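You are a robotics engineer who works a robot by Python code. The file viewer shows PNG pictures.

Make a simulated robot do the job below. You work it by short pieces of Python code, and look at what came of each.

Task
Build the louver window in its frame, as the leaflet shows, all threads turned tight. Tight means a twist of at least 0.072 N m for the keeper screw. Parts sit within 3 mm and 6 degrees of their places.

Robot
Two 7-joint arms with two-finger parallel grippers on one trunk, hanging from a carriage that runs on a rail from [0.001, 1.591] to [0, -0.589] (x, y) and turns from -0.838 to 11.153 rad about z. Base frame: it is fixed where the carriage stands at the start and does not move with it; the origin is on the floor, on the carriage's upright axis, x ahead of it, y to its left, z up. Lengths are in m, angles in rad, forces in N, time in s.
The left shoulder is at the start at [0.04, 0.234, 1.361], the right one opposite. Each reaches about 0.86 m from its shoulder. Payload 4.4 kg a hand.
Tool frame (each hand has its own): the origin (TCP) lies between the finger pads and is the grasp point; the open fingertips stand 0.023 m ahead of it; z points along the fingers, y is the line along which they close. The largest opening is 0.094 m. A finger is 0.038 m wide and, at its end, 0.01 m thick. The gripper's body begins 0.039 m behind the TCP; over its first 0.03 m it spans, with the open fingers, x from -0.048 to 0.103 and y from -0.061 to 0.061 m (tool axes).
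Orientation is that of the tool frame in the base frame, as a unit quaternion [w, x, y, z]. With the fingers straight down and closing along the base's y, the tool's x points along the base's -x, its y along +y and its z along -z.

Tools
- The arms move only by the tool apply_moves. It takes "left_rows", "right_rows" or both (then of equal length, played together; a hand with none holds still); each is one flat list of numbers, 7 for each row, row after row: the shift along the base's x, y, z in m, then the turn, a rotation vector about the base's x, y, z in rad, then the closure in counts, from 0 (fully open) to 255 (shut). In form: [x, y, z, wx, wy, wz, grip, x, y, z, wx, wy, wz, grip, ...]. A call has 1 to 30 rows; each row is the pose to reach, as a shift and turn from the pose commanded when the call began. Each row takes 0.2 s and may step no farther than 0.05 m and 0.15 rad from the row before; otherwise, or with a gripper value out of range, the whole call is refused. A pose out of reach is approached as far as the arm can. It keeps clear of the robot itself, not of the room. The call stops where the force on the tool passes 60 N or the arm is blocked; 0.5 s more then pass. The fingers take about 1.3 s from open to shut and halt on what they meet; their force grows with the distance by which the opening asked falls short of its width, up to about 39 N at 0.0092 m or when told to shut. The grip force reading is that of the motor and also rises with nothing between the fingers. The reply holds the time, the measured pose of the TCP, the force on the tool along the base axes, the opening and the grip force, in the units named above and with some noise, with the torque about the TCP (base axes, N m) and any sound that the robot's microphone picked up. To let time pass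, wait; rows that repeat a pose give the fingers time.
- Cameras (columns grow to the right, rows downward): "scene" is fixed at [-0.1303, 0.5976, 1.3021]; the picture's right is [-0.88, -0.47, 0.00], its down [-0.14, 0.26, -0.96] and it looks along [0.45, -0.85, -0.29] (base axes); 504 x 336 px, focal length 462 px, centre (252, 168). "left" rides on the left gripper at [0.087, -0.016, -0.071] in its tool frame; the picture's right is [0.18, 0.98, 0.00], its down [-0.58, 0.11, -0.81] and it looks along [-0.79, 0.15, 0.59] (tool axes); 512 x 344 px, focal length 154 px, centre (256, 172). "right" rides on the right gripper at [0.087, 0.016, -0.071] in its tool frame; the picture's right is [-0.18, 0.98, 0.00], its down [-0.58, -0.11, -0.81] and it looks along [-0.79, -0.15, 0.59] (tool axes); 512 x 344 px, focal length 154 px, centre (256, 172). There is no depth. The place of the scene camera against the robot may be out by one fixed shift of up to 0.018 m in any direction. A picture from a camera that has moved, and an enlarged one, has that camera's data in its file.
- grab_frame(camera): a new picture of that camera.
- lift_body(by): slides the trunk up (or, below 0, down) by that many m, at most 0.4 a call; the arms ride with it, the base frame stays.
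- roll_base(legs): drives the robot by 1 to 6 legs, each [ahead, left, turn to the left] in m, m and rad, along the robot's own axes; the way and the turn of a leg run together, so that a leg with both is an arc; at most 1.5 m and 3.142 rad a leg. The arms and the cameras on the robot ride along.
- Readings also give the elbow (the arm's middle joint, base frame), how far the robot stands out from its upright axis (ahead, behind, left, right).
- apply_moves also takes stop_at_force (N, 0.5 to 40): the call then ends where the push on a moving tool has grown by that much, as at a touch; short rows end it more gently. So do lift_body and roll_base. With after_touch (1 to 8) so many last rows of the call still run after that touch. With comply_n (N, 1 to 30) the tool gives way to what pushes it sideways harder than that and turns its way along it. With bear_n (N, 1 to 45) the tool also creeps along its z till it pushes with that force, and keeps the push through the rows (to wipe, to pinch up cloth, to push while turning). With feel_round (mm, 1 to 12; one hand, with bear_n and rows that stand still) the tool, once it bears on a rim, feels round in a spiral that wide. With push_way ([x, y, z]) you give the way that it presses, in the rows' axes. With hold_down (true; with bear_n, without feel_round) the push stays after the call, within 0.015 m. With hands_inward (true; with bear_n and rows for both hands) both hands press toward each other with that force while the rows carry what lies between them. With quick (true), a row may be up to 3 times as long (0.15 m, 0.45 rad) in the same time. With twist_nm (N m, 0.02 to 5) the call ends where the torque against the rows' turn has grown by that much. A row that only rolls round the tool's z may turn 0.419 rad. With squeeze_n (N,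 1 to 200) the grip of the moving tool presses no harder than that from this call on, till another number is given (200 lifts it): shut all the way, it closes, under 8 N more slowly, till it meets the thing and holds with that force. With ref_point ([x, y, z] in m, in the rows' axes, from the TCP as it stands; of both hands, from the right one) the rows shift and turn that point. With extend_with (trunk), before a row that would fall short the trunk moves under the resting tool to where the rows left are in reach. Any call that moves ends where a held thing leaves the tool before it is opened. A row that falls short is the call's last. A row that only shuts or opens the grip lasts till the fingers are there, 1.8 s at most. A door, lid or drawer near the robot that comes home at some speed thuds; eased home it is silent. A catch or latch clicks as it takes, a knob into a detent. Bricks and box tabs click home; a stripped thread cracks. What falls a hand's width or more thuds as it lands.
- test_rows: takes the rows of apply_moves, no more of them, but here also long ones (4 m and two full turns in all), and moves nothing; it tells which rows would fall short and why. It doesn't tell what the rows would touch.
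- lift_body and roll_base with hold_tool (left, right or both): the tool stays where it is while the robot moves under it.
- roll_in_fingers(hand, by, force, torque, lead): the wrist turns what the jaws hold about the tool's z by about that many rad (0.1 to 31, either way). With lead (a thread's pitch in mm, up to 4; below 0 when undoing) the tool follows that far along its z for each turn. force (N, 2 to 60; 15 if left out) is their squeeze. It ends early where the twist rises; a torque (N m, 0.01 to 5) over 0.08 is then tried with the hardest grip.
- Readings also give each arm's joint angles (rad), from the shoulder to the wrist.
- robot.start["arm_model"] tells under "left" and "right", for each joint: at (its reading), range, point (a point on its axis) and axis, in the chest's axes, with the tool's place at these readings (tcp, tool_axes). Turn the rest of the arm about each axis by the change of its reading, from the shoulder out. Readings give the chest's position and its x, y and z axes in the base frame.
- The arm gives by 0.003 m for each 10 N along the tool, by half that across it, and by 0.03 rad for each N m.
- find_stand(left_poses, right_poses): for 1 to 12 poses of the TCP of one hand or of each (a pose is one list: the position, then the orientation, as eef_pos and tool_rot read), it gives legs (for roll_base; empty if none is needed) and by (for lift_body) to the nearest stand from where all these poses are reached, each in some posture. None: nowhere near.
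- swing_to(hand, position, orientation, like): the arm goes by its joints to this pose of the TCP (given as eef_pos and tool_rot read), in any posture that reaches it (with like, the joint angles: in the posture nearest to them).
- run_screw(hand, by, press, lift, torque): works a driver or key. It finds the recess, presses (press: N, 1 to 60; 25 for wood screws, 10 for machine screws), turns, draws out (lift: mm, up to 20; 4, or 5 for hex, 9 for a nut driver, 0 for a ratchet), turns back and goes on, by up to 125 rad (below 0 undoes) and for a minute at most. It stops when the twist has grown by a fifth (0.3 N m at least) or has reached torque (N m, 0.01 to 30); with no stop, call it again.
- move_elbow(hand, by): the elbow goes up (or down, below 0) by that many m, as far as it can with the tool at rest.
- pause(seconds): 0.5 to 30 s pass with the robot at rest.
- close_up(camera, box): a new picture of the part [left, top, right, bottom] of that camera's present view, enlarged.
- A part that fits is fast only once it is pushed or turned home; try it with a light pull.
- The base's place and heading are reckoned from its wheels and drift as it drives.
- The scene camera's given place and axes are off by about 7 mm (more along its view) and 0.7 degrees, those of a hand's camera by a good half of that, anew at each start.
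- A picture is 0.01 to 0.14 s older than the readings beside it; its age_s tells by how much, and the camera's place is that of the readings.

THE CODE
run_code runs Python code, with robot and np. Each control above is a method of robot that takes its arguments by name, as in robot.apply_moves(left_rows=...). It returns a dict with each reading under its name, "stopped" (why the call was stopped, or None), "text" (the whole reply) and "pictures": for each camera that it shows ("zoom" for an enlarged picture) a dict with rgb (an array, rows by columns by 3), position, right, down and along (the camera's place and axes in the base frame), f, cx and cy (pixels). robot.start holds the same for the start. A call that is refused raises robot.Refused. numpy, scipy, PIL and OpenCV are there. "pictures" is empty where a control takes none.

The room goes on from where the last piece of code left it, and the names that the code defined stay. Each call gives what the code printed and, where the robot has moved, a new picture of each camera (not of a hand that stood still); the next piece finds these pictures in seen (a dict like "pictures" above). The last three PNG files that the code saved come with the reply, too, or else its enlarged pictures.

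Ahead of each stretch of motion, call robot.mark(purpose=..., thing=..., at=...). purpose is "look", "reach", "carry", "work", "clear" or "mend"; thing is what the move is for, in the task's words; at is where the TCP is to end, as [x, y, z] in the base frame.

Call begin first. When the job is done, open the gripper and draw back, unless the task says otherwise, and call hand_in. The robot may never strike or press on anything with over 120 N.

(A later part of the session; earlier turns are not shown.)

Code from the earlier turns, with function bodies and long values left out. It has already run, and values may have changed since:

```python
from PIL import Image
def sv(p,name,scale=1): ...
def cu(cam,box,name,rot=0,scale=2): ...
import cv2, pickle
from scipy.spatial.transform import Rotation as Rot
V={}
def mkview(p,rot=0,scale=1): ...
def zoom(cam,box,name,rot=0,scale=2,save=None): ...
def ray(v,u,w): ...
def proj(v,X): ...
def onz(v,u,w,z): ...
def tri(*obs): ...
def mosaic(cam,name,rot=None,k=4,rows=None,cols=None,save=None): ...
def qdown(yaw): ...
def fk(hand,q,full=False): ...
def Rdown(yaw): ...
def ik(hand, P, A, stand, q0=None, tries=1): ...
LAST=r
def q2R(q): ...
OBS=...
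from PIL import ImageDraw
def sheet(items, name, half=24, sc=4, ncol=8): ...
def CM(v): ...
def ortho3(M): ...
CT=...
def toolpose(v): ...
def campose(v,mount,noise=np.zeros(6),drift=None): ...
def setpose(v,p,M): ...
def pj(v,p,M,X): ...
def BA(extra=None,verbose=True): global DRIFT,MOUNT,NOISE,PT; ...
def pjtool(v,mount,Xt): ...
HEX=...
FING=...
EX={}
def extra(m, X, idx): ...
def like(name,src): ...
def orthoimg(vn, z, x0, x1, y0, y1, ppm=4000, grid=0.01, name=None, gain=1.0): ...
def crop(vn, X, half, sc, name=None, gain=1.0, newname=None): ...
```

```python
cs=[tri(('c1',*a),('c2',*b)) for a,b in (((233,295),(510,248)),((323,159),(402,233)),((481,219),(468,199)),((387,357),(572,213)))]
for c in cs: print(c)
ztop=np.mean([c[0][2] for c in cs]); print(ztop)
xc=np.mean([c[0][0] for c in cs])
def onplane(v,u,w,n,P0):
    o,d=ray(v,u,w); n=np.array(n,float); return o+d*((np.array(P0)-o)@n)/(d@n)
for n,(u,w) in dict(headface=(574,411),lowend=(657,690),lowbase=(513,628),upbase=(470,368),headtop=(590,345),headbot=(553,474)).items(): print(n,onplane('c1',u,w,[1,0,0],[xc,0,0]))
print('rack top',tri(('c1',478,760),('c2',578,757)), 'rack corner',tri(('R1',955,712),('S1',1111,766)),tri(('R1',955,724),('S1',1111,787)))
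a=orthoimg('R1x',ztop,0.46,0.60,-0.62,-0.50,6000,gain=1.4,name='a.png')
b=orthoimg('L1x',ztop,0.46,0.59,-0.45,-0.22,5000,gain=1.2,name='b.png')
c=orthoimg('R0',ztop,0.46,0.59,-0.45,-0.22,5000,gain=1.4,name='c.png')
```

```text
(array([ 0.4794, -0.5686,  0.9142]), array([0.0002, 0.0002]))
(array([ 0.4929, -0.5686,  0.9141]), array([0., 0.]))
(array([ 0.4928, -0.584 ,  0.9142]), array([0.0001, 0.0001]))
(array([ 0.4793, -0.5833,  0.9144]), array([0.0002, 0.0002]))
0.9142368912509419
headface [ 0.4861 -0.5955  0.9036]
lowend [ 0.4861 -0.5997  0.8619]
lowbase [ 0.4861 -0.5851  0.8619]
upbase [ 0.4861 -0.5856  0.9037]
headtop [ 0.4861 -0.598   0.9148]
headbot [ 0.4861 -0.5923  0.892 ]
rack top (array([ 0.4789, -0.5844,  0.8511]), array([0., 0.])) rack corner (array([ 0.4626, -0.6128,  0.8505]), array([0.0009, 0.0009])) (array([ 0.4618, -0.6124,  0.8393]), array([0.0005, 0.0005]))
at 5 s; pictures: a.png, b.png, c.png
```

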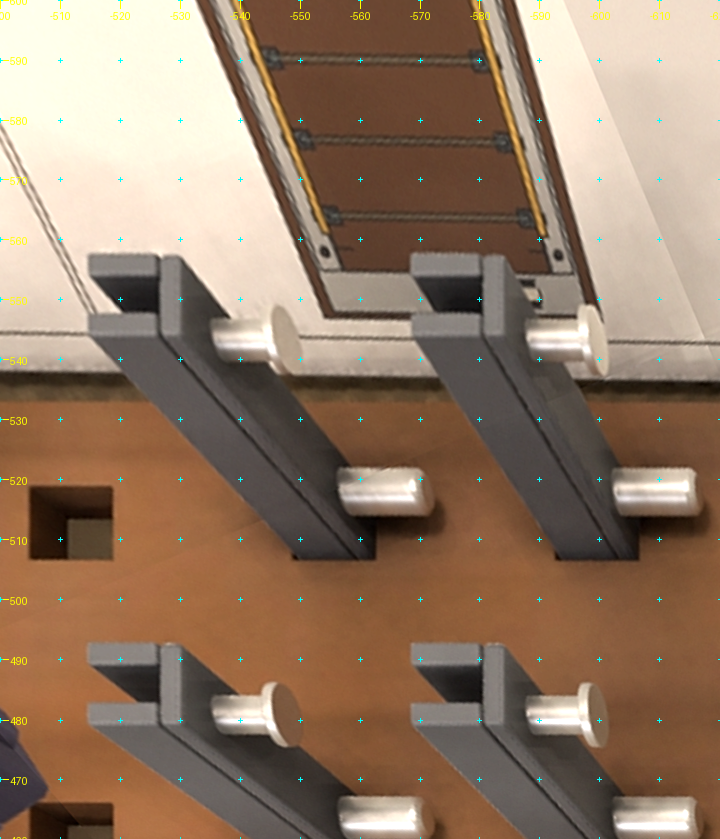

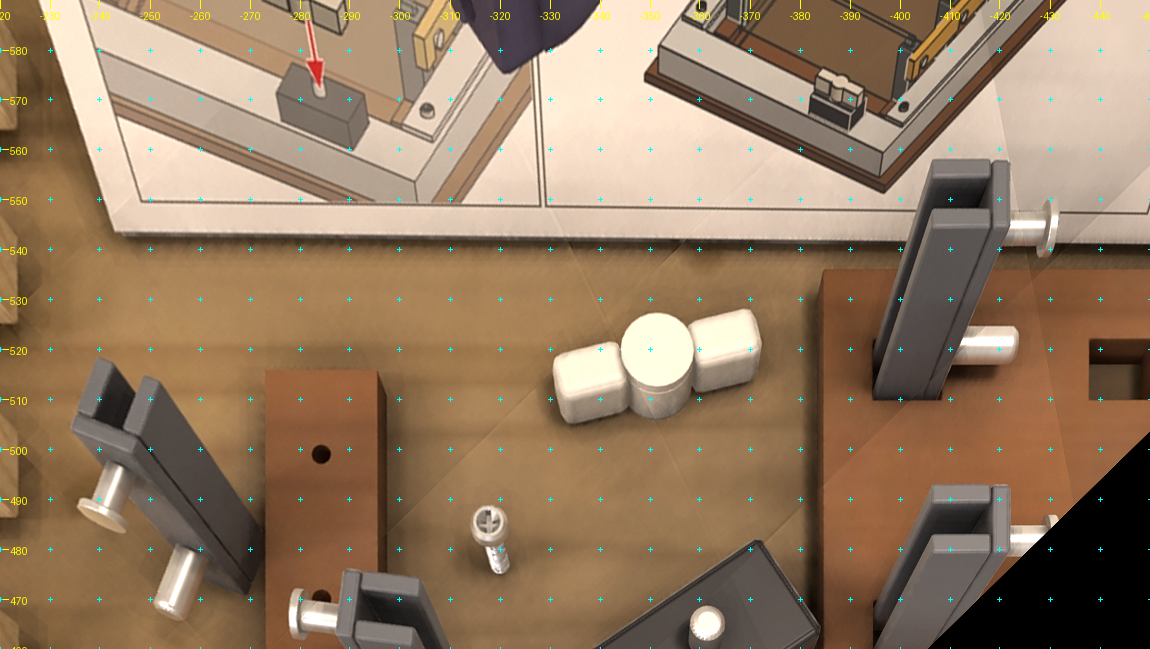

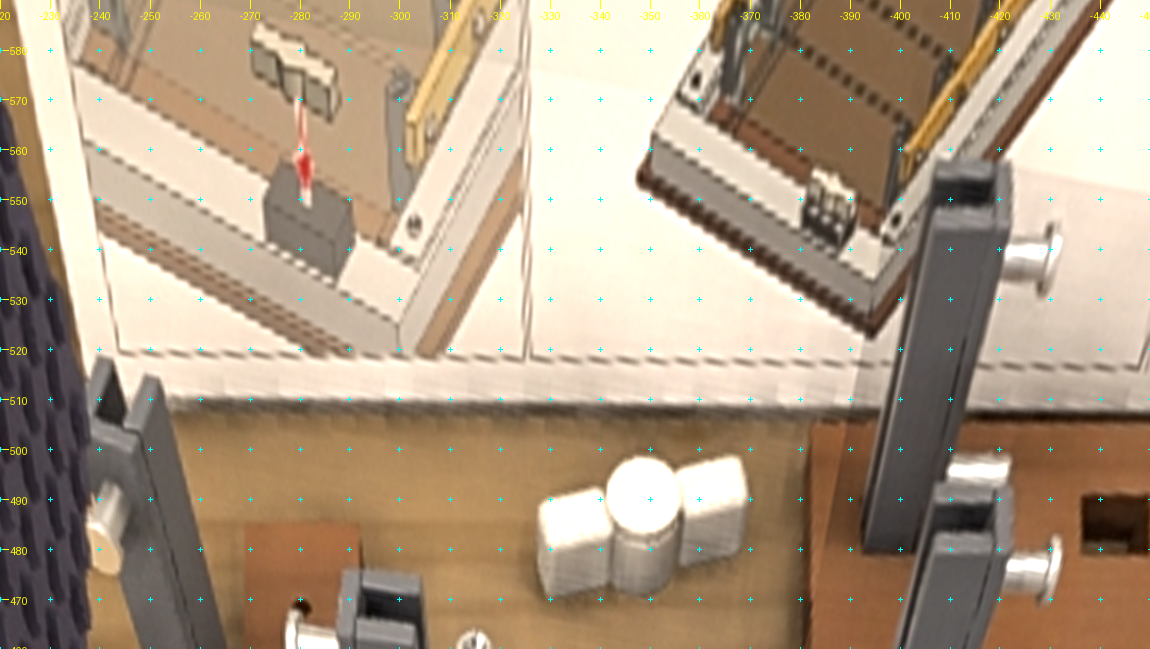

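```python
print('floor',onz('L1',0,360,0),onz('L1',350,270,0),onz('L1',20,410,0),onz('L1',0,900,0))
from scipy.spatial.transform import Slerp
CMD={}; GRIP={'left':0,'right':0}
def meas(r,h): return np.array(r[h+'_eef_pos']),q2R(r[h+'_tool_rot'])
for h,vn in (('left','L1'),('right','R1')):
    P1,A1=meas(LAST,h); P2,A2=toolpose(V[vn]); CMD[h]=((P1+P2)/2,Rdown(0.587))
    print(h,P1,P2,Rot.from_matrix(A1@CMD[h][1].T).as_rotvec(),Rot.from_matrix(A2@CMD[h][1].T).as_rotvec())
def cnt(gap): return float(np.clip(255*(1-gap/0.094),0,255))
def yawof(A): return float(np.arctan2(-A[1,0],-A[0,0]))
def plan(h,wps,vmax=0.046,wmax=0.14,blend=0.03,acc=0.018,vend=None,start=None):
    """wps: list of (pos, rotation increment or None, grip or None); rotation given as a rotation vector (base axes) from the
    call's start.  Returns rows: rounded corners, eased speed."""
    P0,A0=start or CMD[h]; pts=[np.r_[P0,0,0,0,GRIP[h]]]
    for p,rv,g in wps: pts.append(np.r_[p,pts[-1][3:6] if rv is None else rv,pts[-1][6] if g is None else g])
    pts=np.array(pts,float)
    def dist(a,b): return max(np.linalg.norm(b[:3]-a[:3]),np.linalg.norm(b[3:6]-a[3:6])*vmax/wmax,1e-6)
    path=[pts[0]]
    for i in range(1,len(pts)-1):
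        a,b,c=pts[i-1:i+2]; d1,d2=dist(a,b),dist(b,c); bl=blend[i-1] if isinstance(blend,(list,tuple)) else blend
        p=b+(a-b)*min(bl/d1,0.5); q=b+(c-b)*min(bl/d2,0.5)
        for t in np.linspace(0,1,13): path.append((1-t)**2*p+2*t*(1-t)*b+t*t*q)
    path.append(pts[-1]); path=np.array(path)
    s=np.r_[0,np.cumsum([dist(a,b) for a,b in zip(path[:-1],path[1:])])]; L=s[-1]
    ss=np.linspace(0,L,600); sm=(ss[1:]+ss[:-1])/2
    vv=np.minimum(vmax,np.minimum(np.sqrt(2*acc*sm)+0.002,np.sqrt(2*(vend or acc)*(L-sm))+0.001))
    tt=np.r_[0,np.cumsum(np.diff(ss)/vv)]; n=max(1,int(np.ceil(tt[-1])))
    sq=np.interp(np.arange(1,n+1)/n*tt[-1],tt,ss)
    rows=np.stack([np.interp(sq,s,path[:,k]) for k in range(7)],1); rows[:,:3]-=P0
    return rows
def rvto(h,A): return Rot.from_matrix(A@CMD[h][1].T).as_rotvec()
def rvyaw(h,yaw,turn=None):
    # rotation vector to the upright pose of that yaw; turn: +1 or -1 forces the way round
    rv=rvto(h,Rdown(yaw))
    if turn and rv[2]*turn<0:
        n=np.linalg.norm(rv); rv=rv/n*(n-2*np.pi)
    return rv
LOG=[]
def brief(r,h):
    P,A=meas(r,h); tilt=Rot.from_matrix(A@Rdown(yawof(A)).T).as_rotvec()
    print(h[0].upper(),'t=%.1f'%r['time_s'],'pos',P,'yaw %.4f'%yawof(A),'tilt',tilt[:2].round(4),'err',((P-CMD[h][0])*1000).round(1),'F',r[h+'_force'],'T',r[h+'_ft_torque'],'gap',r[h+'_finger_gap'],'gf',r[h+'_gripper_force'],'elbow',r[h+'_elbow'],'q',np.round(r[h+'_joint angles'],2))
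    std=('time_s','left_','right_','trunk travel','robot x','stands out','chest ')
    for l in r['text'].split('\n'):
        if not l.startswith(std) or 'mean' in l: print('   >',l)
def run(rows,hands=None,quiet=False,**kw):
    """rows: {'right':array,...}; splits at 30 rows; keeps CMD."""
    global LAST
    n=max(len(a) for a in rows.values()); rows={h:np.vstack([a,np.repeat(a[-1:],n-len(a),0)]) for h,a in rows.items()}
    base={h:CMD[h] for h in rows}; i=0; nch=int(np.ceil(n/30)); sz=int(np.ceil(n/nch))
    while i<n:
        args={}
        for h,a in rows.items():
            c=a[i:i+sz].copy()
            if i:
                prev=a[i-1]; c[:,:3]-=prev[:3]; c[:,3:6]=(Rot.from_rotvec(c[:,3:6])*Rot.from_rotvec(prev[3:6]).inv()).as_rotvec()
            args[h+'_rows']=[float(x) for x in c.ravel()]
        r=robot.apply_moves(**args,**kw); LAST=r; LOG.append(r); j=min(i+sz,n)-1
        for h,a in rows.items():
            CMD[h]=(base[h][0]+a[j,:3],Rot.from_rotvec(a[j,3:6]).as_matrix()@base[h][1]); GRIP[h]=float(a[j,6])
            if r['stopped'] or 'bear_n' in kw or 'comply_n' in kw: CMD[h]=meas(r,h)
        if r['stopped']: print('STOPPED:',r['stopped']); break
        i+=sz
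    if not quiet:
        for h in rows: brief(r,h)
    return r
def test(rows):
    args={}
    for h,a in rows.items():
        if len(a)>30: a=a[np.unique(np.linspace(0,len(a)-1,30).round().astype(int))]
        args[h+'_rows']=[float(x) for x in a.ravel()]
    n=max(len(a) for a in args.values())
    for k in args: args[k]=args[k]+args[k][-7:]*((n-len(args[k]))//7)
    print(robot.test_rows(**args)['text'])
ST=(-0.0005,-0.5336,1.3611,0.586)
for P,yw in (([-0.02,-0.05,1.05],1.2),([0.05,-0.05,1.15],1.2),([0.05,0.0,1.2],1.2),([0.0,-0.1,0.9],1.2)):
    q=LAST['left_joint angles']
    for t in np.linspace(0,1,8)[1:]:
        e,q,pts=ik('left',CMD['left'][0]*(1-t)+np.array(P)*t,Rdown(0.587*(1-t)+yw*t),ST,q0=q)
    print(P,round(e,3),q.round(2),pts[3])
rl=plan('left',[([0.25,-0.15,1.10],rvyaw('left',0.9),None),([0.0,-0.05,1.05],rvyaw('left',1.2),None)])
print(len(rl)); test({'left':rl})
```

```text
floor [-0.7476  2.9193  0.    ] [0.0541 2.8919 0.    ] [-0.6616  2.513   0.    ] [-0.4814  0.8621  0.    ]
left [ 0.4343 -0.2893  1.1021] [ 0.4322 -0.2898  1.1019] [ 0.      0.     -0.0004] [-0.0022 -0.0008 -0.0018]
right [ 0.4289 -0.6646  1.117 ] [ 0.4295 -0.6642  1.1166] [-0.0013 -0.0025  0.0015] [-0.0011 -0.0023  0.0014]
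[-0.02, -0.05, 1.05] 0.0 [ 0.25  1.69 -0.91  2.4   1.13 -1.05  1.5 ] [-0.2924  0.0039  1.3846]
[0.05, -0.05, 1.15] 0.0 [ 0.57  1.52 -0.73  2.42  1.42 -1.5   1.5 ] [-0.2687  0.0174  1.3401]
[0.05, 0.0, 1.2] 0.0 [ 0.71  1.57 -0.7   2.29  1.57 -1.58  1.34] [-0.2766  0.0138  1.3597]
[0.0, -0.1, 0.9] 0.0 [-0.05  1.24 -0.82  2.18  0.73 -1.15  1.55] [-0.2769 -0.0198  1.2163]
13
every row is in reach
at 5 s; pictures: scene
```

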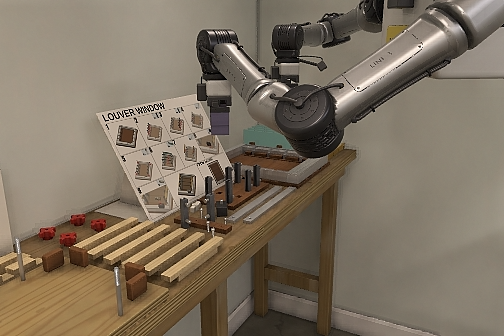

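```python
orthoimg('L1x',ztop,0.455,0.525,-0.315,-0.225,10000,gain=1.2,name='a.png')
rl=plan('left',[([0.25,-0.15,1.10],rvyaw('left',0.9),None),([0.0,-0.05,1.05],rvyaw('left',1.2),None)])
rr=plan('right',[([0.465,-0.38,1.03],rvyaw('right',1.35),cnt(0.04)),([0.4688,-0.2962,0.952],rvyaw('right',1.482),cnt(0.034))],vmax=0.04,blend=0.06)
rr=np.vstack([np.zeros((3,7)),rr]); print(len(rr)); test({'left':rl,'right':rr})
robot.mark(purpose='reach',thing='louver clip',at=[0.4688,-0.2962,0.909])
r=run({'left':rl,'right':rr})
```

```text
15
every row is in reach
L t=8.5 pos [-0.001  -0.0502  1.0491] yaw 1.1993 tilt [-0.0017 -0.0011] err [-1.  -0.2 -0.9] F [1.3, -0.3, -0.1] T [0.01, 0.01, -0.02] gap 0.0939 gf 0.1 elbow [-0.2875, 0.0051, 1.3545] q [ 0.62  1.6  -1.22  2.38  1.14 -1.15  1.49]
   > left joints allow a turn about the tool's z of: [4.363, -1.396]
   > right joints allow a turn about the tool's z of: [3.491, -3.316]
R t=8.5 pos [ 0.4679 -0.2945  0.9547] yaw 1.4817 tilt [-0.003  -0.0027] err [-0.9  1.7  2.7] F [-0.1, 0.7, 0.7] T [0.01, 0.01, -0.02] gap 0.0344 gf 0.0 elbow [0.4505, -0.6211, 1.1354] q [ 0.87  0.31 -1.21  1.44  0.9  -1.57  0.11]
   > left joints allow a turn about the tool's z of: [4.363, -1.396]
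   > right joints allow a turn about the tool's z of: [3.491, -3.316]
at 8 s; pictures: scene, right, left, a.png
```

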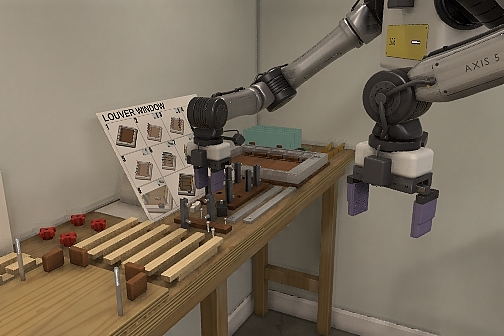

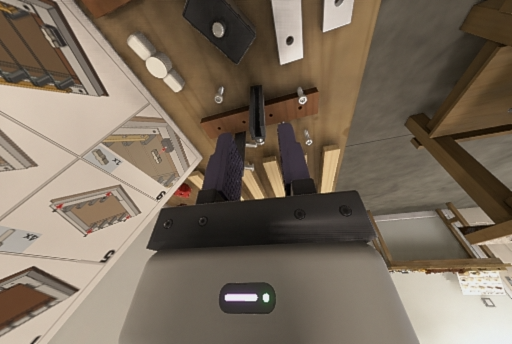

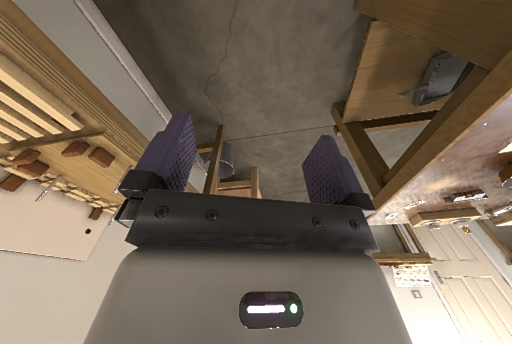

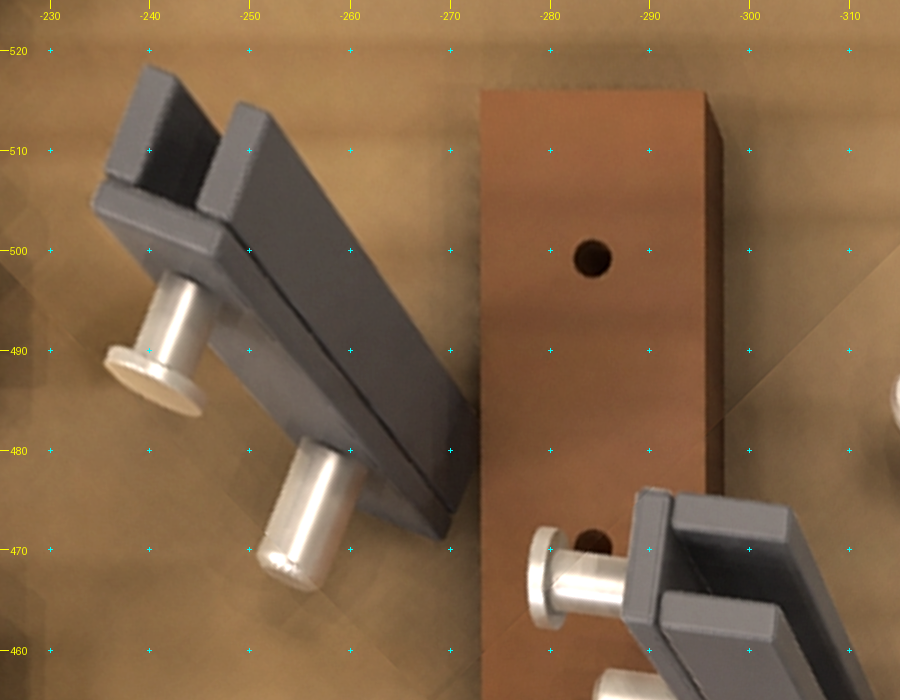

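```python
def cal(v):
    v.setdefault('raw',(v['pos'].copy(),ortho3(CM(v)))); setpose(v,*campose(v,MOUNT[v['cam']])); return v
def shot(name,cam='right',**kw):
    if cam!='scene': kw.setdefault('rows',[0,1,2])
    v=cal(mosaic(cam,name,**kw))
    if cam!='scene':
        P,A=toolpose(v); print(name,'tool',P,'yaw %.4f'%yawof(A),'tilt',Rot.from_matrix(A@Rdown(yawof(A)).T).as_rotvec()[:2].round(4),'err',((P-CMD[cam][0])*1000).round(1))
    return v
def ptsheet(vn,name,keys=None,half=30,sc=3):
    v=V[vn]; it=[]
    for k in (keys or PT):
        if (PT[k]-v['pos'])@v['along']<=0.01: continue
        u,w=proj(v,PT[k])
        if 0<u<v['w'] and 0<w<v['h']: it.append((vn,u,w,'%s %.0f,%.0f'%(k,u,w)))
    sheet(it,name,half,sc,6); print([(i[3].split()[0],round(i[1],1),round(i[2],1)) for i in it])
shot('R2'); ptsheet('R2','a.png'); crop('R2',(1024,620),(350,300),1.5,'b.png',1.3,'c')
```

```text
R2 tool [ 0.4674 -0.2954  0.9525] yaw 1.4820 tilt [-0.0036 -0.0031] err [-1.4  0.8  0.5]
[('aL', np.float64(894.1), np.float64(866.8)), ('h1', np.float64(851.0), np.float64(598.6)), ('h2', np.float64(968.1), np.float64(568.3)), ('h3', np.float64(1075.3), np.float64(540.9)), ('h4', np.float64(1175.7), np.float64(516.1)), ('knob', np.float64(1428.4), np.float64(759.4)), ('s1', np.float64(816.1), np.float64(460.9)), ('s2', np.float64(916.9), np.float64(499.5)), ('s3', np.float64(841.8), np.float64(630.3)), ('s4', np.float64(1180.0), np.float64(632.0)), ('stud', np.float64(1184.5), np.float64(908.9))]
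at 8 s; pictures: a.png, b.png
```

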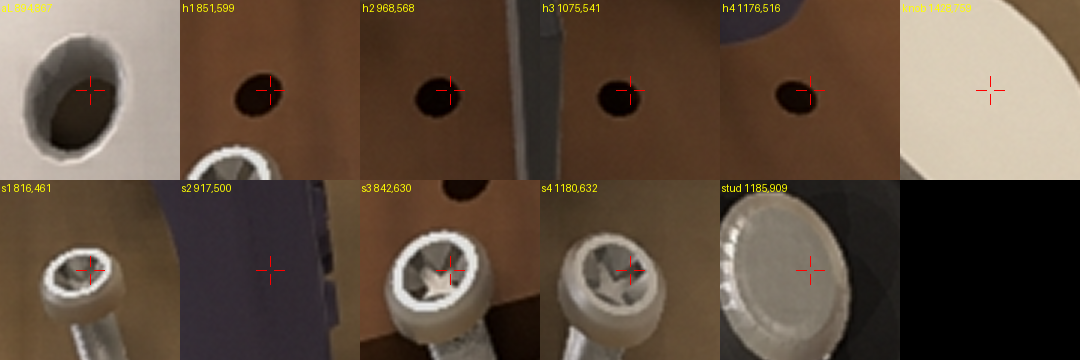

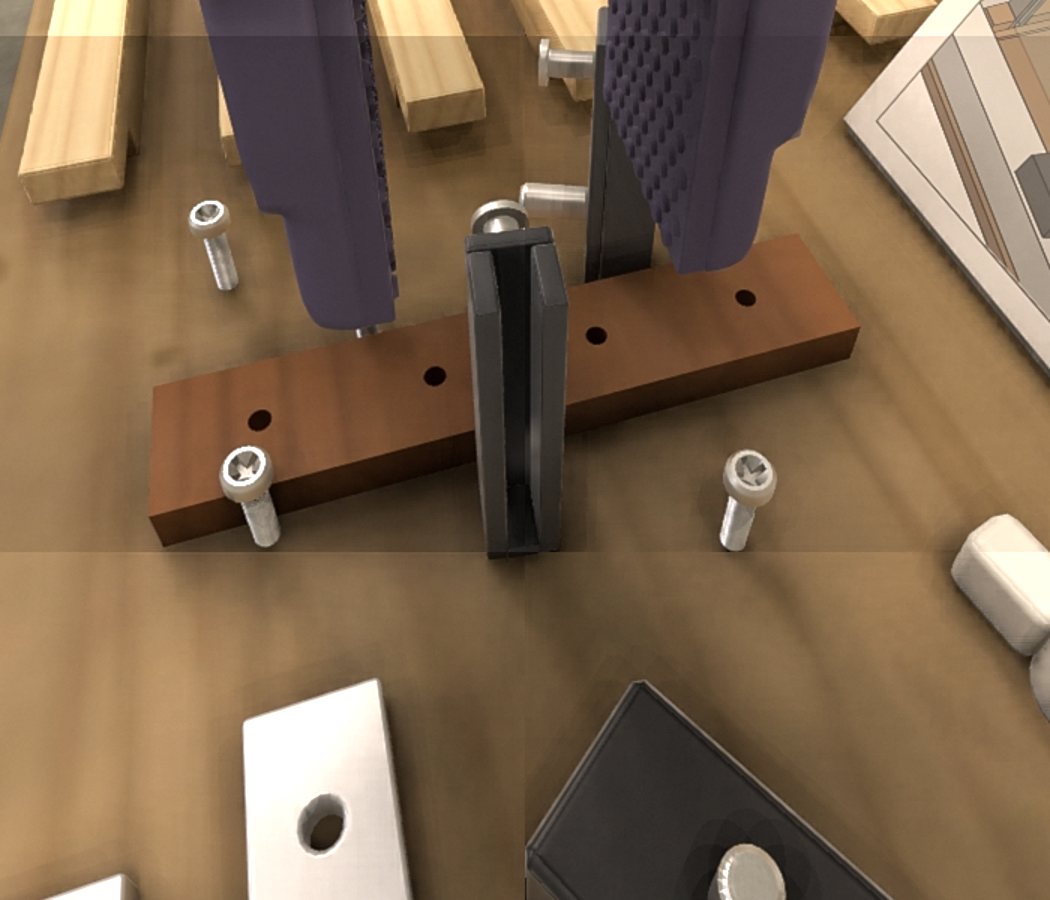

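```python
OBS['R2']=dict(aL=(888.8,869.1),h1=(847.2,600.1),h2=(964.1,570.6),h3=(1071.6,543.6),h4=(1171.4,518.4),s1=(812.8,461.6),s3=(836.8,630.6),s4=(1174,633),stud=(1177.8,909.6))
s=BA(extra); print({k:(v*1000).round(1) for k,v in NOISE.items()})
for k in ('NL','NR','FL','FR','h2','s3'): print(k,PT[k])
like('R1x','R1'); like('L1x','L1'); like('S0','S1')
def box(c,s,R=np.eye(3),o=np.zeros(3)):
    c=np.array(c,float); s=np.array(s,float)/2; segs=[]
    for ax in range(3):
        a,b=[i for i in range(3) if i!=ax]
        for sa in (-1,1):
            for sb in (-1,1):
                p=np.zeros(3); p[a]=sa*s[a]; p[b]=sb*s[b]; q=p.copy(); p[ax]=-s[ax]; q[ax]=s[ax]
                segs.append(np.array([o+R@(c+p),o+R@(c+q)]))
    return segs
def circ(c,r,ax,R=np.eye(3),o=np.zeros(3)):
    t=np.linspace(0,2*np.pi,33); a,b=[i for i in range(3) if i!=ax]; p=np.zeros((33,3))+c; p[:,a]+=r*np.cos(t); p[:,b]+=r*np.sin(t)
    return [p@R.T+o]
def Rz(a): return Rot.from_euler('z',a).as_matrix()
CH=0.0745
def clipmodel(top,R):
    # origin: middle of the top; x: pin direction
    o=np.array(top,float)
    return box([0,0,-CH/2],[0.0155,0.0134,CH],R,o)+circ([0.0193,0,-0.0105],0.0055,0,R,o)+circ([0.0235,0,-0.0523],0.004,0,R,o)
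def overlay(vn,segs,X,half,sc,name,gain=1.3,segs2=None,newname='c'):
    c=crop(vn,X,half,sc,None,gain,newname); im=c['im'].copy(); d=ImageDraw.Draw(im)
    for sg,col in ((segs,(0,255,0)),(segs2 or [],(255,60,60))):
        for s in sg:
            if ((np.asarray(s)-c['pos'])@c['along']).min()>0.005: d.line([tuple(p) for p in proj(c,s)],fill=col,width=1)
    if name: im.save(name)
    return im
cA=[onz('R2',*(np.array(p)/1.5+[674,320]),ztop) for p in ((466,236),(550,227),(567,303),(476,320))]; print(np.array(cA),np.mean(cA,0))
overlay('R2',clipmodel(np.mean(cA,0),Rz(1.482)),(1020,580),(90,140),3.5,'a.png',1.6)
orthoimg('L1x',ztop,0.455,0.525,-0.315,-0.225,10000,gain=1.2,name='b.png')
```

```text
R0 rms 0.38 {}
R1 rms 0.35 {}
L1 rms 0.27 {}
L0 rms 0.09 {}
S1 rms 0.31 {}
R2 rms 0.28 {}
right [ 3.444  -0.9171 -0.7384 -6.0837  1.4381  6.5234]
left [-2.1759  0.527   1.3799  1.4679  5.6636 -3.7961]
scene [16.8179 -4.3546 -7.4873 -5.7414 -2.9073 -1.6259]
sd right [0.7557 0.2422 0.8751 0.8995 1.7038 1.5132]
drift [ 0.1874 -0.4869  0.7288]
{'R0': array([ 0.1,  0.2, -0.3,  0.5,  0.5,  0.1]), 'R1': array([-0.4, -0.3,  0. ,  0.5,  1. , -0.1]), 'L1': array([ 0. ,  0.4, -0.1,  0.2, -0.3,  0.7]), 'L0': array([-0.1, -0.2,  0. , -0.2,  0.1, -0.1]), 'S1': array([-0.,  0., -0.,  0.,  0., -0.]), 'R2': array([ 0.3, -0.1,  0.3,  0.4, -0.7, -0. ])}
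NL [ 0.4376 -0.6656  0.8765]
NR [ 0.437  -0.9094  0.8765]
FL [ 0.6935 -0.6652  0.8765]
FR [ 0.6929 -0.91    0.8765]
h2 [ 0.4575 -0.2688  0.8517]
s3 [ 0.4203 -0.2864  0.8653]
[[ 0.4623 -0.2877  0.9142]
 [ 0.4753 -0.2896  0.9142]
 [ 0.4734 -0.3041  0.9142]
 [ 0.4601 -0.3032  0.9142]] [ 0.4678 -0.2962  0.9142]
at 8 s; pictures: a.png, b.png
```

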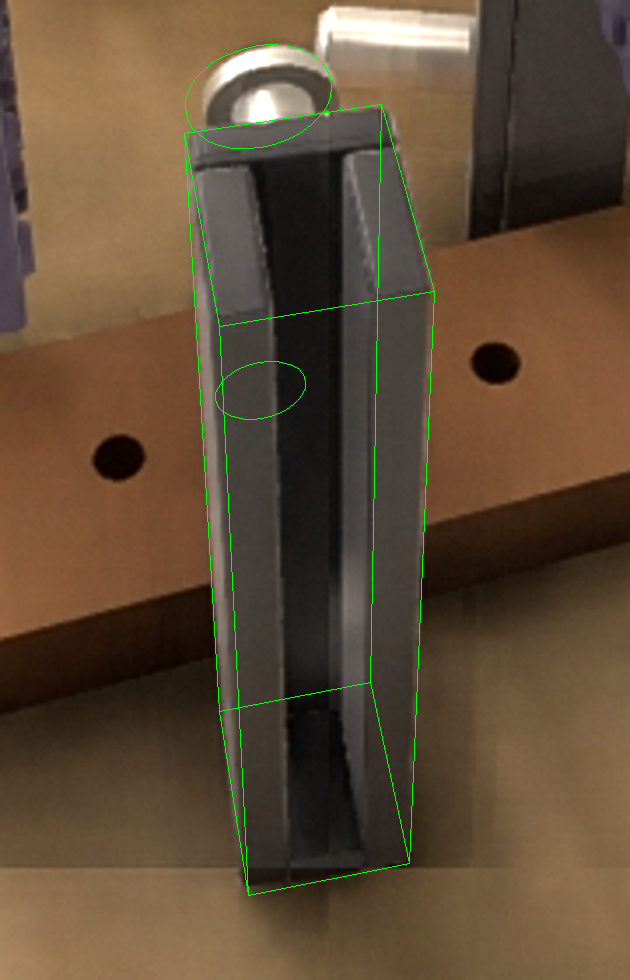

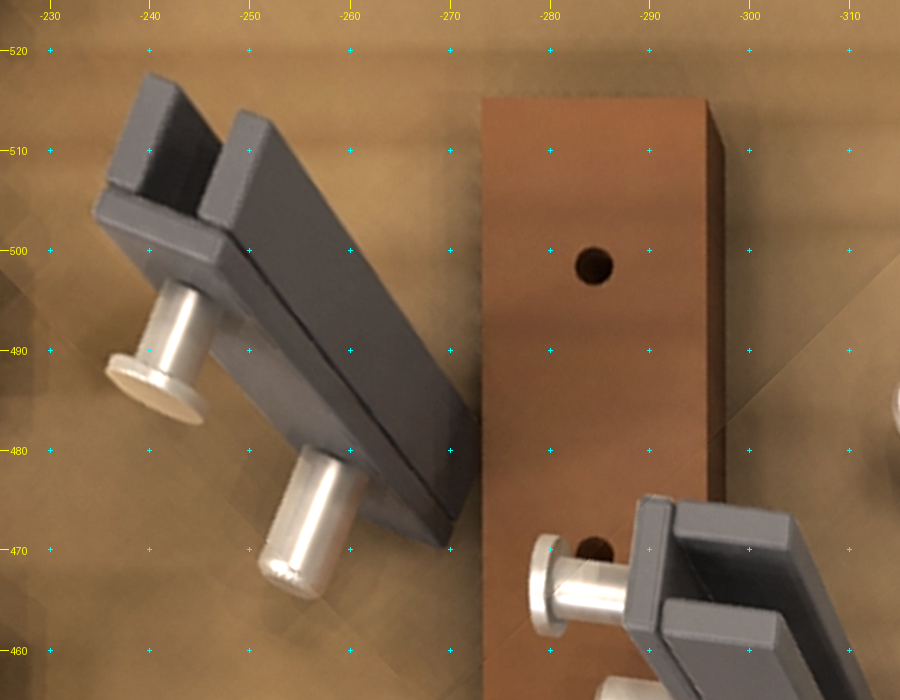

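```python
def brief(r,h):
    P,A=meas(r,h); tilt=Rot.from_matrix(A@Rdown(yawof(A)).T).as_rotvec()
    print(h[0].upper(),'t=%.1f'%r['time_s'],'pos',P,'yaw %.4f'%yawof(A),'tilt',tilt[:2].round(4),'err',((P-CMD[h][0])*1000).round(1),'F',r[h+'_force'],'T',r[h+'_ft_torque'],'gap',r[h+'_finger_gap'],'gf',r[h+'_gripper_force'],'elbow',np.round(r[h+'_elbow'],2),'q',np.round(r[h+'_joint angles'],2),'chest z',r['chest position'][2])
    std=('time_s','left_','right_','trunk travel','robot x','stands out','chest ','left joints allow','right joints allow')
    for l in r['text'].split('\n'):
        if not l.startswith(std) or 'mean' in l: print('   >',l)
def go(wps,h='right',quiet=False,pk={},tail=None,**kw):
    rows=plan(h,wps,**pk)
    if tail is not None:   # rows that only work the grip, at the end
        for g in np.atleast_1d(tail): rows=np.vstack([rows,np.r_[rows[-1,:6],g]])
    return run({h:rows},quiet=quiet,**kw)
def grip(g,h='right',**kw): return run({h:np.array([[0,0,0,0,0,0,g]],float)},**kw)
r=go([([0.4688,-0.2966,0.909],rvyaw('right',1.47),None)],pk=dict(acc=0.008),tail=255,squeeze_n=25)
```

```text
R t=10.9 pos [ 0.4682 -0.2949  0.9088] yaw 1.4732 tilt [0. 0.] err [-0.6  1.7 -0.2] F [0.3, 0.6, 1.5] T [0.03, -0.01, 0.03] gap 0.0136 gf 22.8 elbow [ 0.44 -0.62  1.12] q [ 0.84  0.29 -1.25  1.34  0.87 -1.48  0.08] chest z 1.3616
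at 11 s; pictures: scene, right
```

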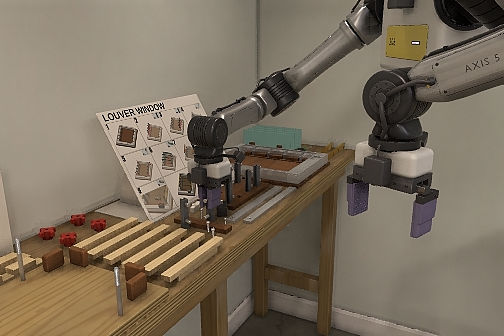

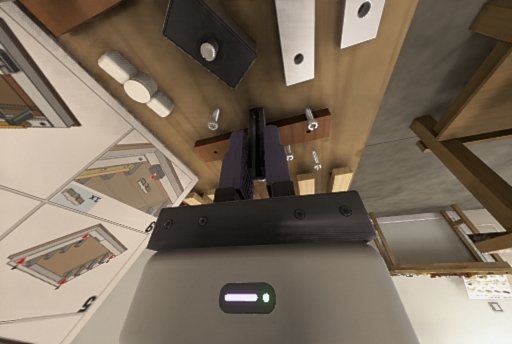

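```python
shot('R3'); ptsheet('R3','a.png')
FC=np.mean([PT[k] for k in ('NL','NR','FL','FR')],0); print(FC)
robot.mark(purpose='carry',thing='louver clip',at=[FC[0]-0.096,FC[1]+0.0998,0.9185])
p=CMD['right'][0]; tg=np.array([FC[0]-0.096,FC[1]+0.0998,0.953])
r=go([([p[0],p[1],1.005],None,None),([tg[0],tg[1],1.005],rvyaw('right',np.pi/2),None),(tg,None,None)],pk=dict(blend=0.03,vend=0.008))
shot('R4',save='R4.png')
```

```text
R3 tool [ 0.4688 -0.2953  0.9079] yaw 1.4725 tilt [-0.0018 -0.0015] err [ 0.   1.3 -1.1]
[('aL', np.float64(853.1), np.float64(799.5)), ('bL', np.float64(586.1), np.float64(1002.2)), ('h1', np.float64(812.8), np.float64(506.9)), ('h2', np.float64(950.4), np.float64(475.5)), ('h3', np.float64(1074.7), np.float64(447.4)), ('h4', np.float64(1188.8), np.float64(421.9)), ('knob', np.float64(1505.6), np.float64(666.9)), ('s1', np.float64(776.5), np.float64(362.3)), ('s2', np.float64(890.9), np.float64(398.4)), ('s3', np.float64(795.8), np.float64(529.1)), ('s4', np.float64(1200.0), np.float64(527.3)), ('stud', np.float64(1224.7), np.float64(826.2))]
[ 0.5652 -0.7876  0.8765]
R t=14.3 pos [ 0.4694 -0.6888  0.9529] yaw 1.5680 tilt [-0.0028  0.0028] err [ 0.2 -1.  -0.1] F [0.3, -0.3, -0.2] T [0.02, -0.03, -0.02] gap 0.0135 gf 22.6 elbow [ 0.41 -0.97  1.27] q [ 0.45  1.34 -1.15  2.14  0.98 -1.14 -0.11] chest z 1.362
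R4 tool [ 0.4681 -0.6887  0.9523] yaw 1.5688 tilt [-0.0038  0.0004] err [-1.1 -0.9 -0.7]
at 14 s; pictures: scene, right, a.png
```

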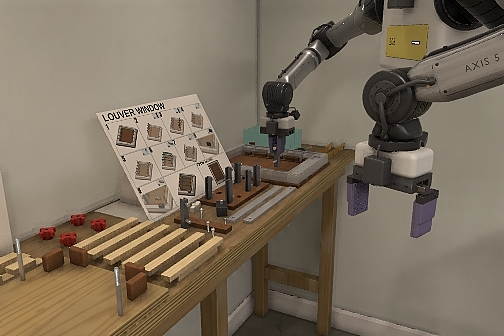

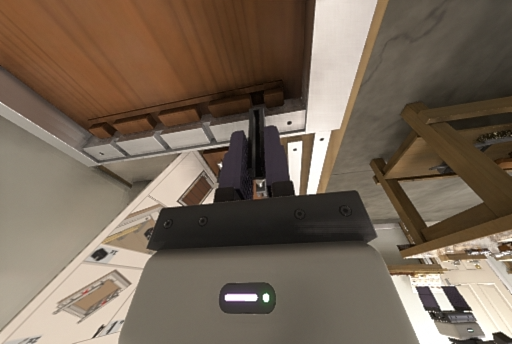

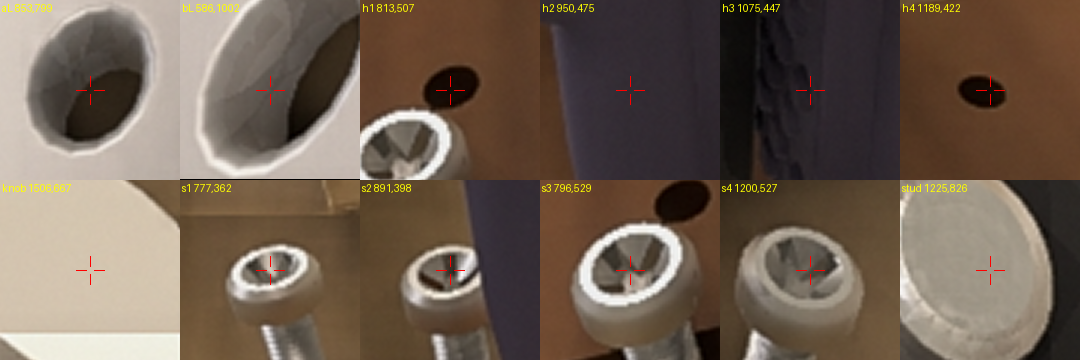

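View /workdir/runs/start0/R4.png

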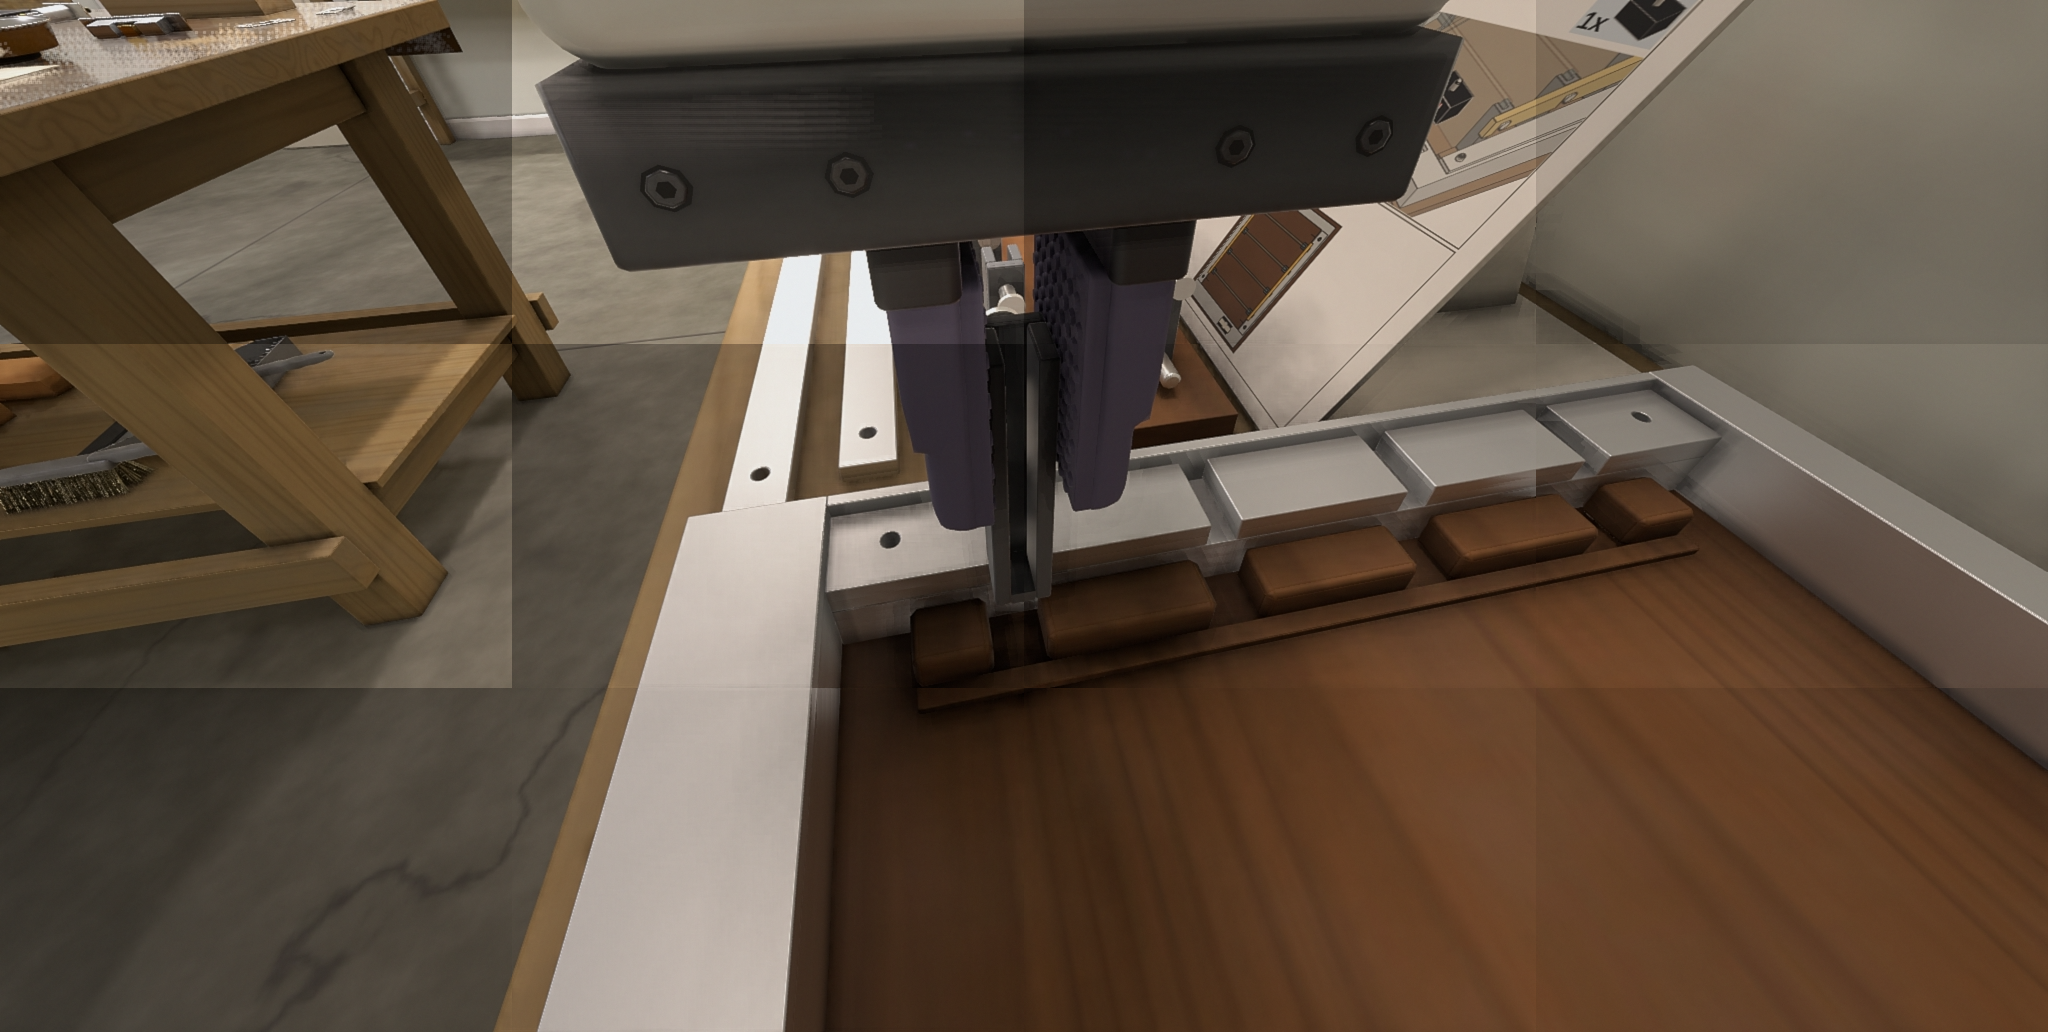

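```python
OBS['R3']=dict(aL=(853.8,795.8),h1=(813.1,505.9),h4=(1186.1,422.4),s1=(777.5,361.6),s3=(796.1,527.4),s4=(1196.7,526.3),stud=(1219.4,822.9))
OBS['R4']=dict(NL=(890,539.5),FL=(1641,416.7),aR=(868,432.3),bR=(760.3,473.3),cNL=(689,517.5))
s=BA(extra); print({k:(v*1000).round(1) for k,v in NOISE.items()})
for k in ('NL','NR','FL','FR','cNL','s3'): print(k,PT[k])
like('R1x','R1'); like('L1x','L1'); like('S0','S1')
def setframe():
    global FC,FYAW,FR_
    FC=np.mean([PT[k] for k in ('NL','NR','FL','FR')],0); a=PT['FL']+PT['FR']-PT['NL']-PT['NR']; b=PT['NL']+PT['FL']-PT['NR']-PT['FR']
    FYAW=(np.arctan2(a[1],a[0])+np.arctan2(-b[0],b[1]))/2; FR_=Rz(FYAW); print('FC',FC,'yaw',FYAW,np.linalg.norm(a)/2,np.linalg.norm(b)/2)
setframe()
def F(x,y,z=0.): return FC+FR_@np.array([x,y,z])
SEAT=[-0.096,-0.032,0.032,0.096]
def framemodel():
    segs=[]; e=[-0.146]+[x+d for x in SEAT for d in (-0.0046,0.0046)]+[0.146]
    for sg in (1,-1):
        for a,b in zip(e[::2],e[1::2]): segs.append(np.array([F(a,sg*0.109),F(b,sg*0.109),F(b,sg*0.1335),F(a,sg*0.1335),F(a,sg*0.109)]))
        for x in (-0.128,0.128): segs+=circ([x,sg*0.122,0],0.0026,2,FR_,FC)
    return segs
P,A=toolpose(V['R4']); P=P+NOISE['R4'][:3]; A=Rot.from_rotvec(NOISE['R4'][3:]).as_matrix()@A; print(P)
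Rc=A@Rdown(0).T
top=P+Rc@np.array([-0.001,0,0.0057])
overlay('R4',framemodel(),(1060,520),(250,220),2.4,'a.png',1.8,segs2=clipmodel(top,Rc))
overlay('R4',framemodel(),(1450,480),(300,130),2,'b.png',1.3)
v=cal(zoom('scene',[255,140,297,168],'s',save=None)); overlay('s',framemodel(),(504,336),(500,330),1,'c.png',1.2,segs2=clipmodel(top,Rc))
```

```text
R0 rms 0.4 {}
R1 rms 0.39 {}
L1 rms 0.29 {}
L0 rms 0.11 {}
S1 rms 0.3 {}
R2 rms 0.27 {}
R3 rms 0.31 {}
R4 rms 0.19 {}
right [ 3.8977 -0.7442 -1.2968 -5.7846  2.2021  7.544 ]
left [-1.6942  0.4854  0.8748  1.3164  5.6473 -3.0578]
scene [17.7934 -2.6318 -7.6937 -5.8941 -3.3275 -3.6612]
sd right [0.7057 0.2243 0.8334 0.8602 1.4893 1.3534]
drift [ 0.1155  0.2126 -0.267 ]
{'R0': array([ 0.1,  0.1, -0.4,  0.5,  0.5,  0.1]), 'R1': array([-0.8, -0.5, -0.1,  0.9,  1.4, -0.8]), 'L1': array([-0. ,  0.6, -0.2,  0.4, -0.1,  0.3]), 'L0': array([-0.1, -0.1, -0. , -0. ,  0.1, -0.1]), 'S1': array([-0.,  0.,  0., -0.,  0., -0.]), 'R2': array([ 0.1,  0.2,  0. ,  0.9, -0.5, -0.4]), 'R3': array([-0.2, -0.4,  0.3, -0.8, -0.3,  0.5]), 'R4': array([ 0.8,  0.1,  0.4,  0.1, -0.4,  0.4])}
NL [ 0.4363 -0.666   0.8766]
NR [ 0.4354 -0.91    0.8766]
FL [ 0.6924 -0.6663  0.8766]
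FR [ 0.6915 -0.9109  0.8766]
cNL [ 0.3808 -0.6511  0.8816]
s3 [ 0.4199 -0.2863  0.8653]
FC [ 0.5639 -0.7883  0.8766] yaw -0.002948241276270946 0.25604628174123056 0.2442913961822713
[ 0.469  -0.6886  0.9527]
at 14 s; pictures: a.png, b.png, c.png
```

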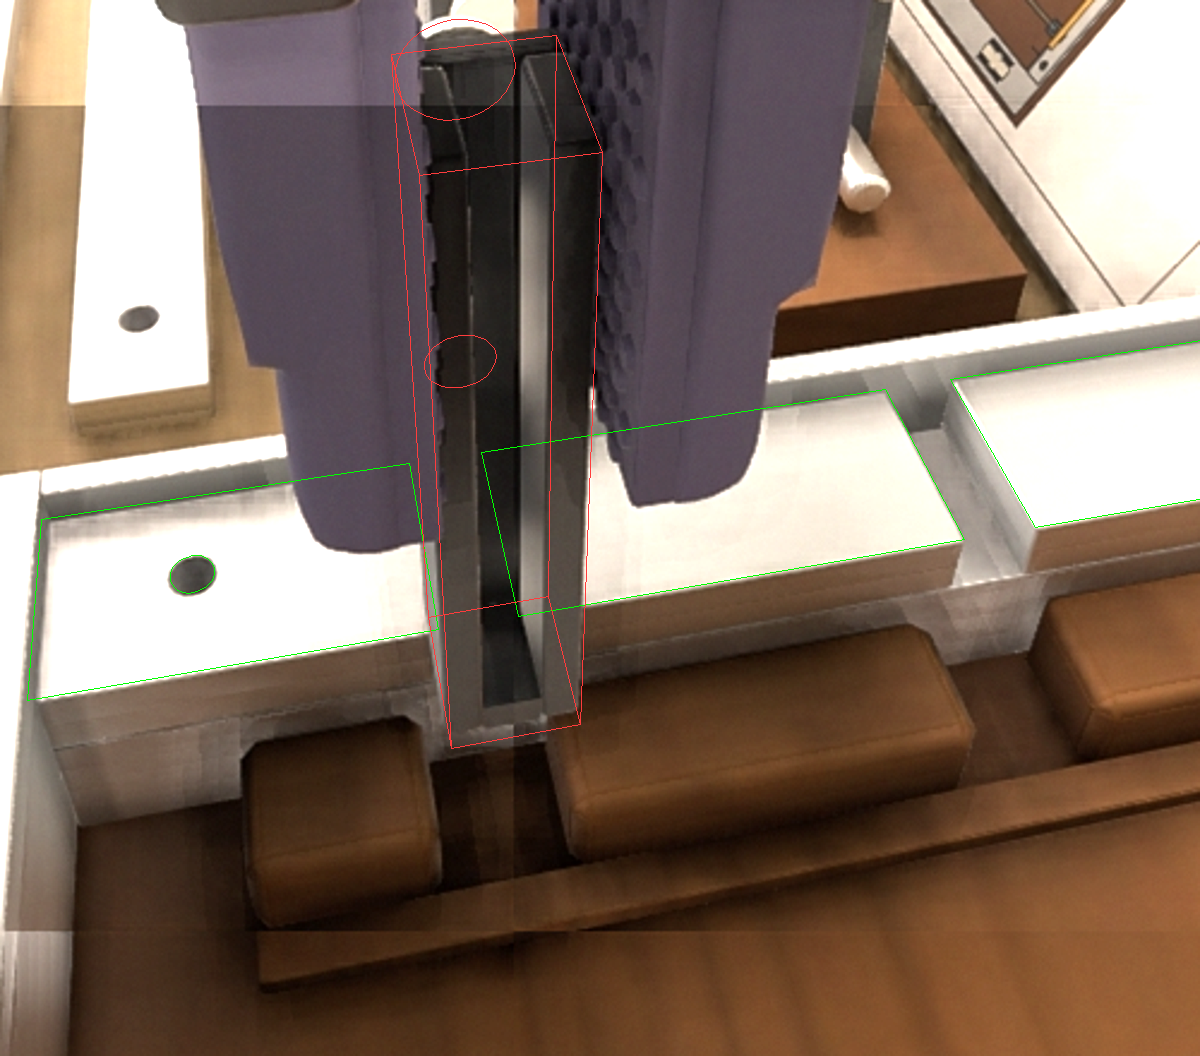

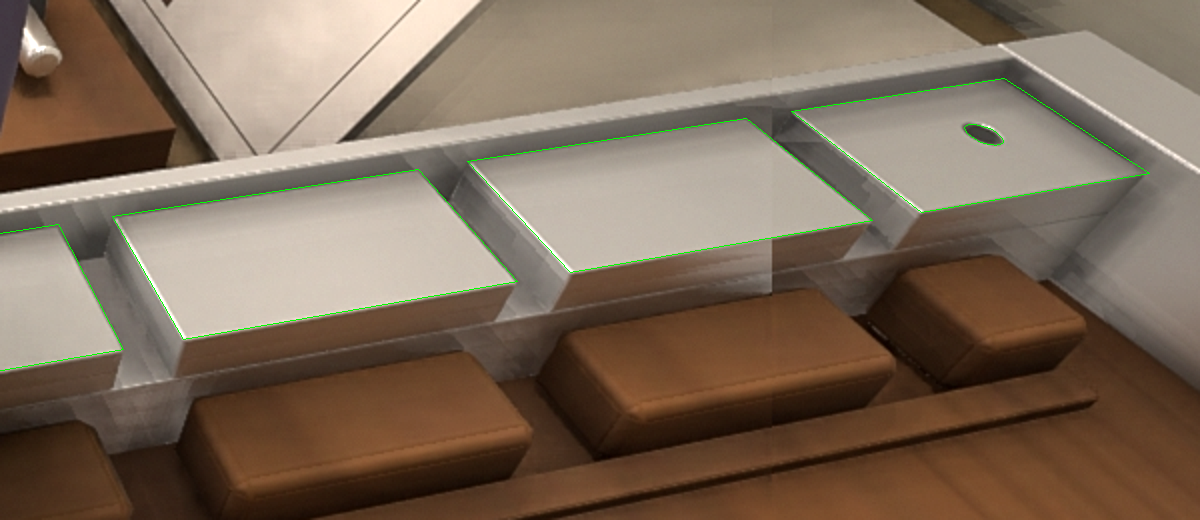

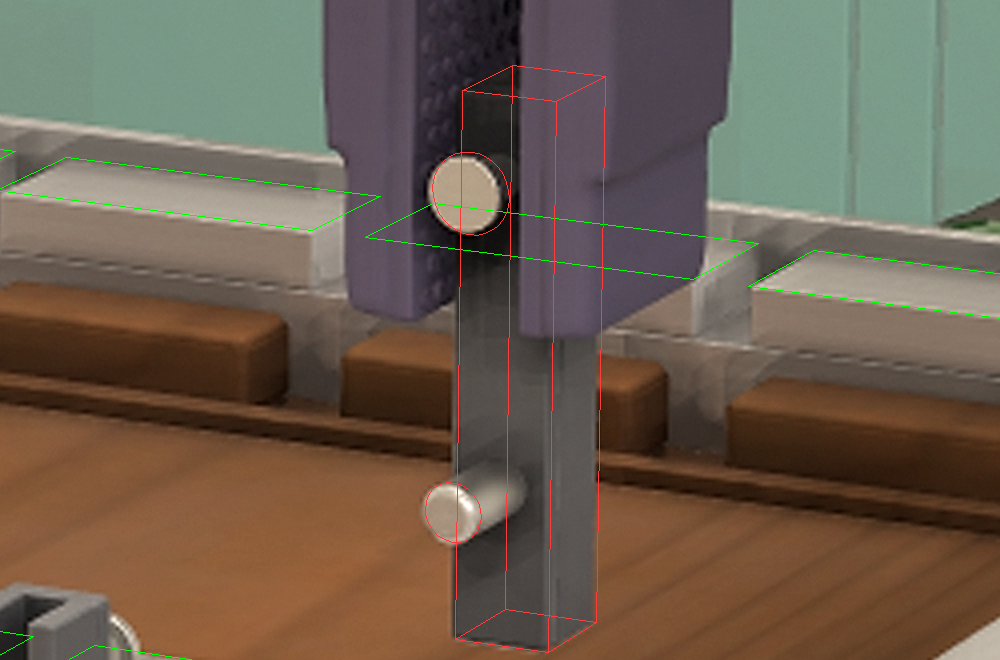

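```python
def toF(X): return FR_.T@(np.asarray(X)-FC)
px=lambda a,b:(810+a/2.4,300+b/2.4)
zb=onplane('R4',*px(78,825),FR_[:,1],F(0,0.109)); print('board',toF(zb))
nb=onz('R4',*px(265,991),zb[2]); print('strip near bottom',toF(nb))
nt=onplane('R4',*px(262,974),FR_[:,1],nb); print('near top',toF(nt)); print('far top',toF(onz('R4',*px(260,930),nt[2])),toF(onz('R4',*px(500,881),nt[2])))
print('notch floor',toF(onplane('R4',*px(957,587),FR_[:,1],F(0,0.109))),toF(onplane('R4',*px(1028,572),FR_[:,1],F(0,0.109))))
print('blocks',toF(onz('R4',*px(440,885),nt[2])),toF(onz('R4',*px(570,857),nt[2])))
```

```text
board [-0.1454  0.109  -0.0268]
strip near bottom [-0.1244  0.086  -0.0268]
near top [-0.1243  0.086  -0.0227]
far top [-0.1242  0.0907 -0.0227] [-0.0971  0.0908 -0.0227]
notch floor [-0.0358  0.109  -0.0096] [-0.0264  0.109  -0.0091]
blocks [-0.1039  0.0917 -0.0227] [-0.0887  0.0919 -0.0227]
at 14 s; pictures: none, as the robot has not moved
```

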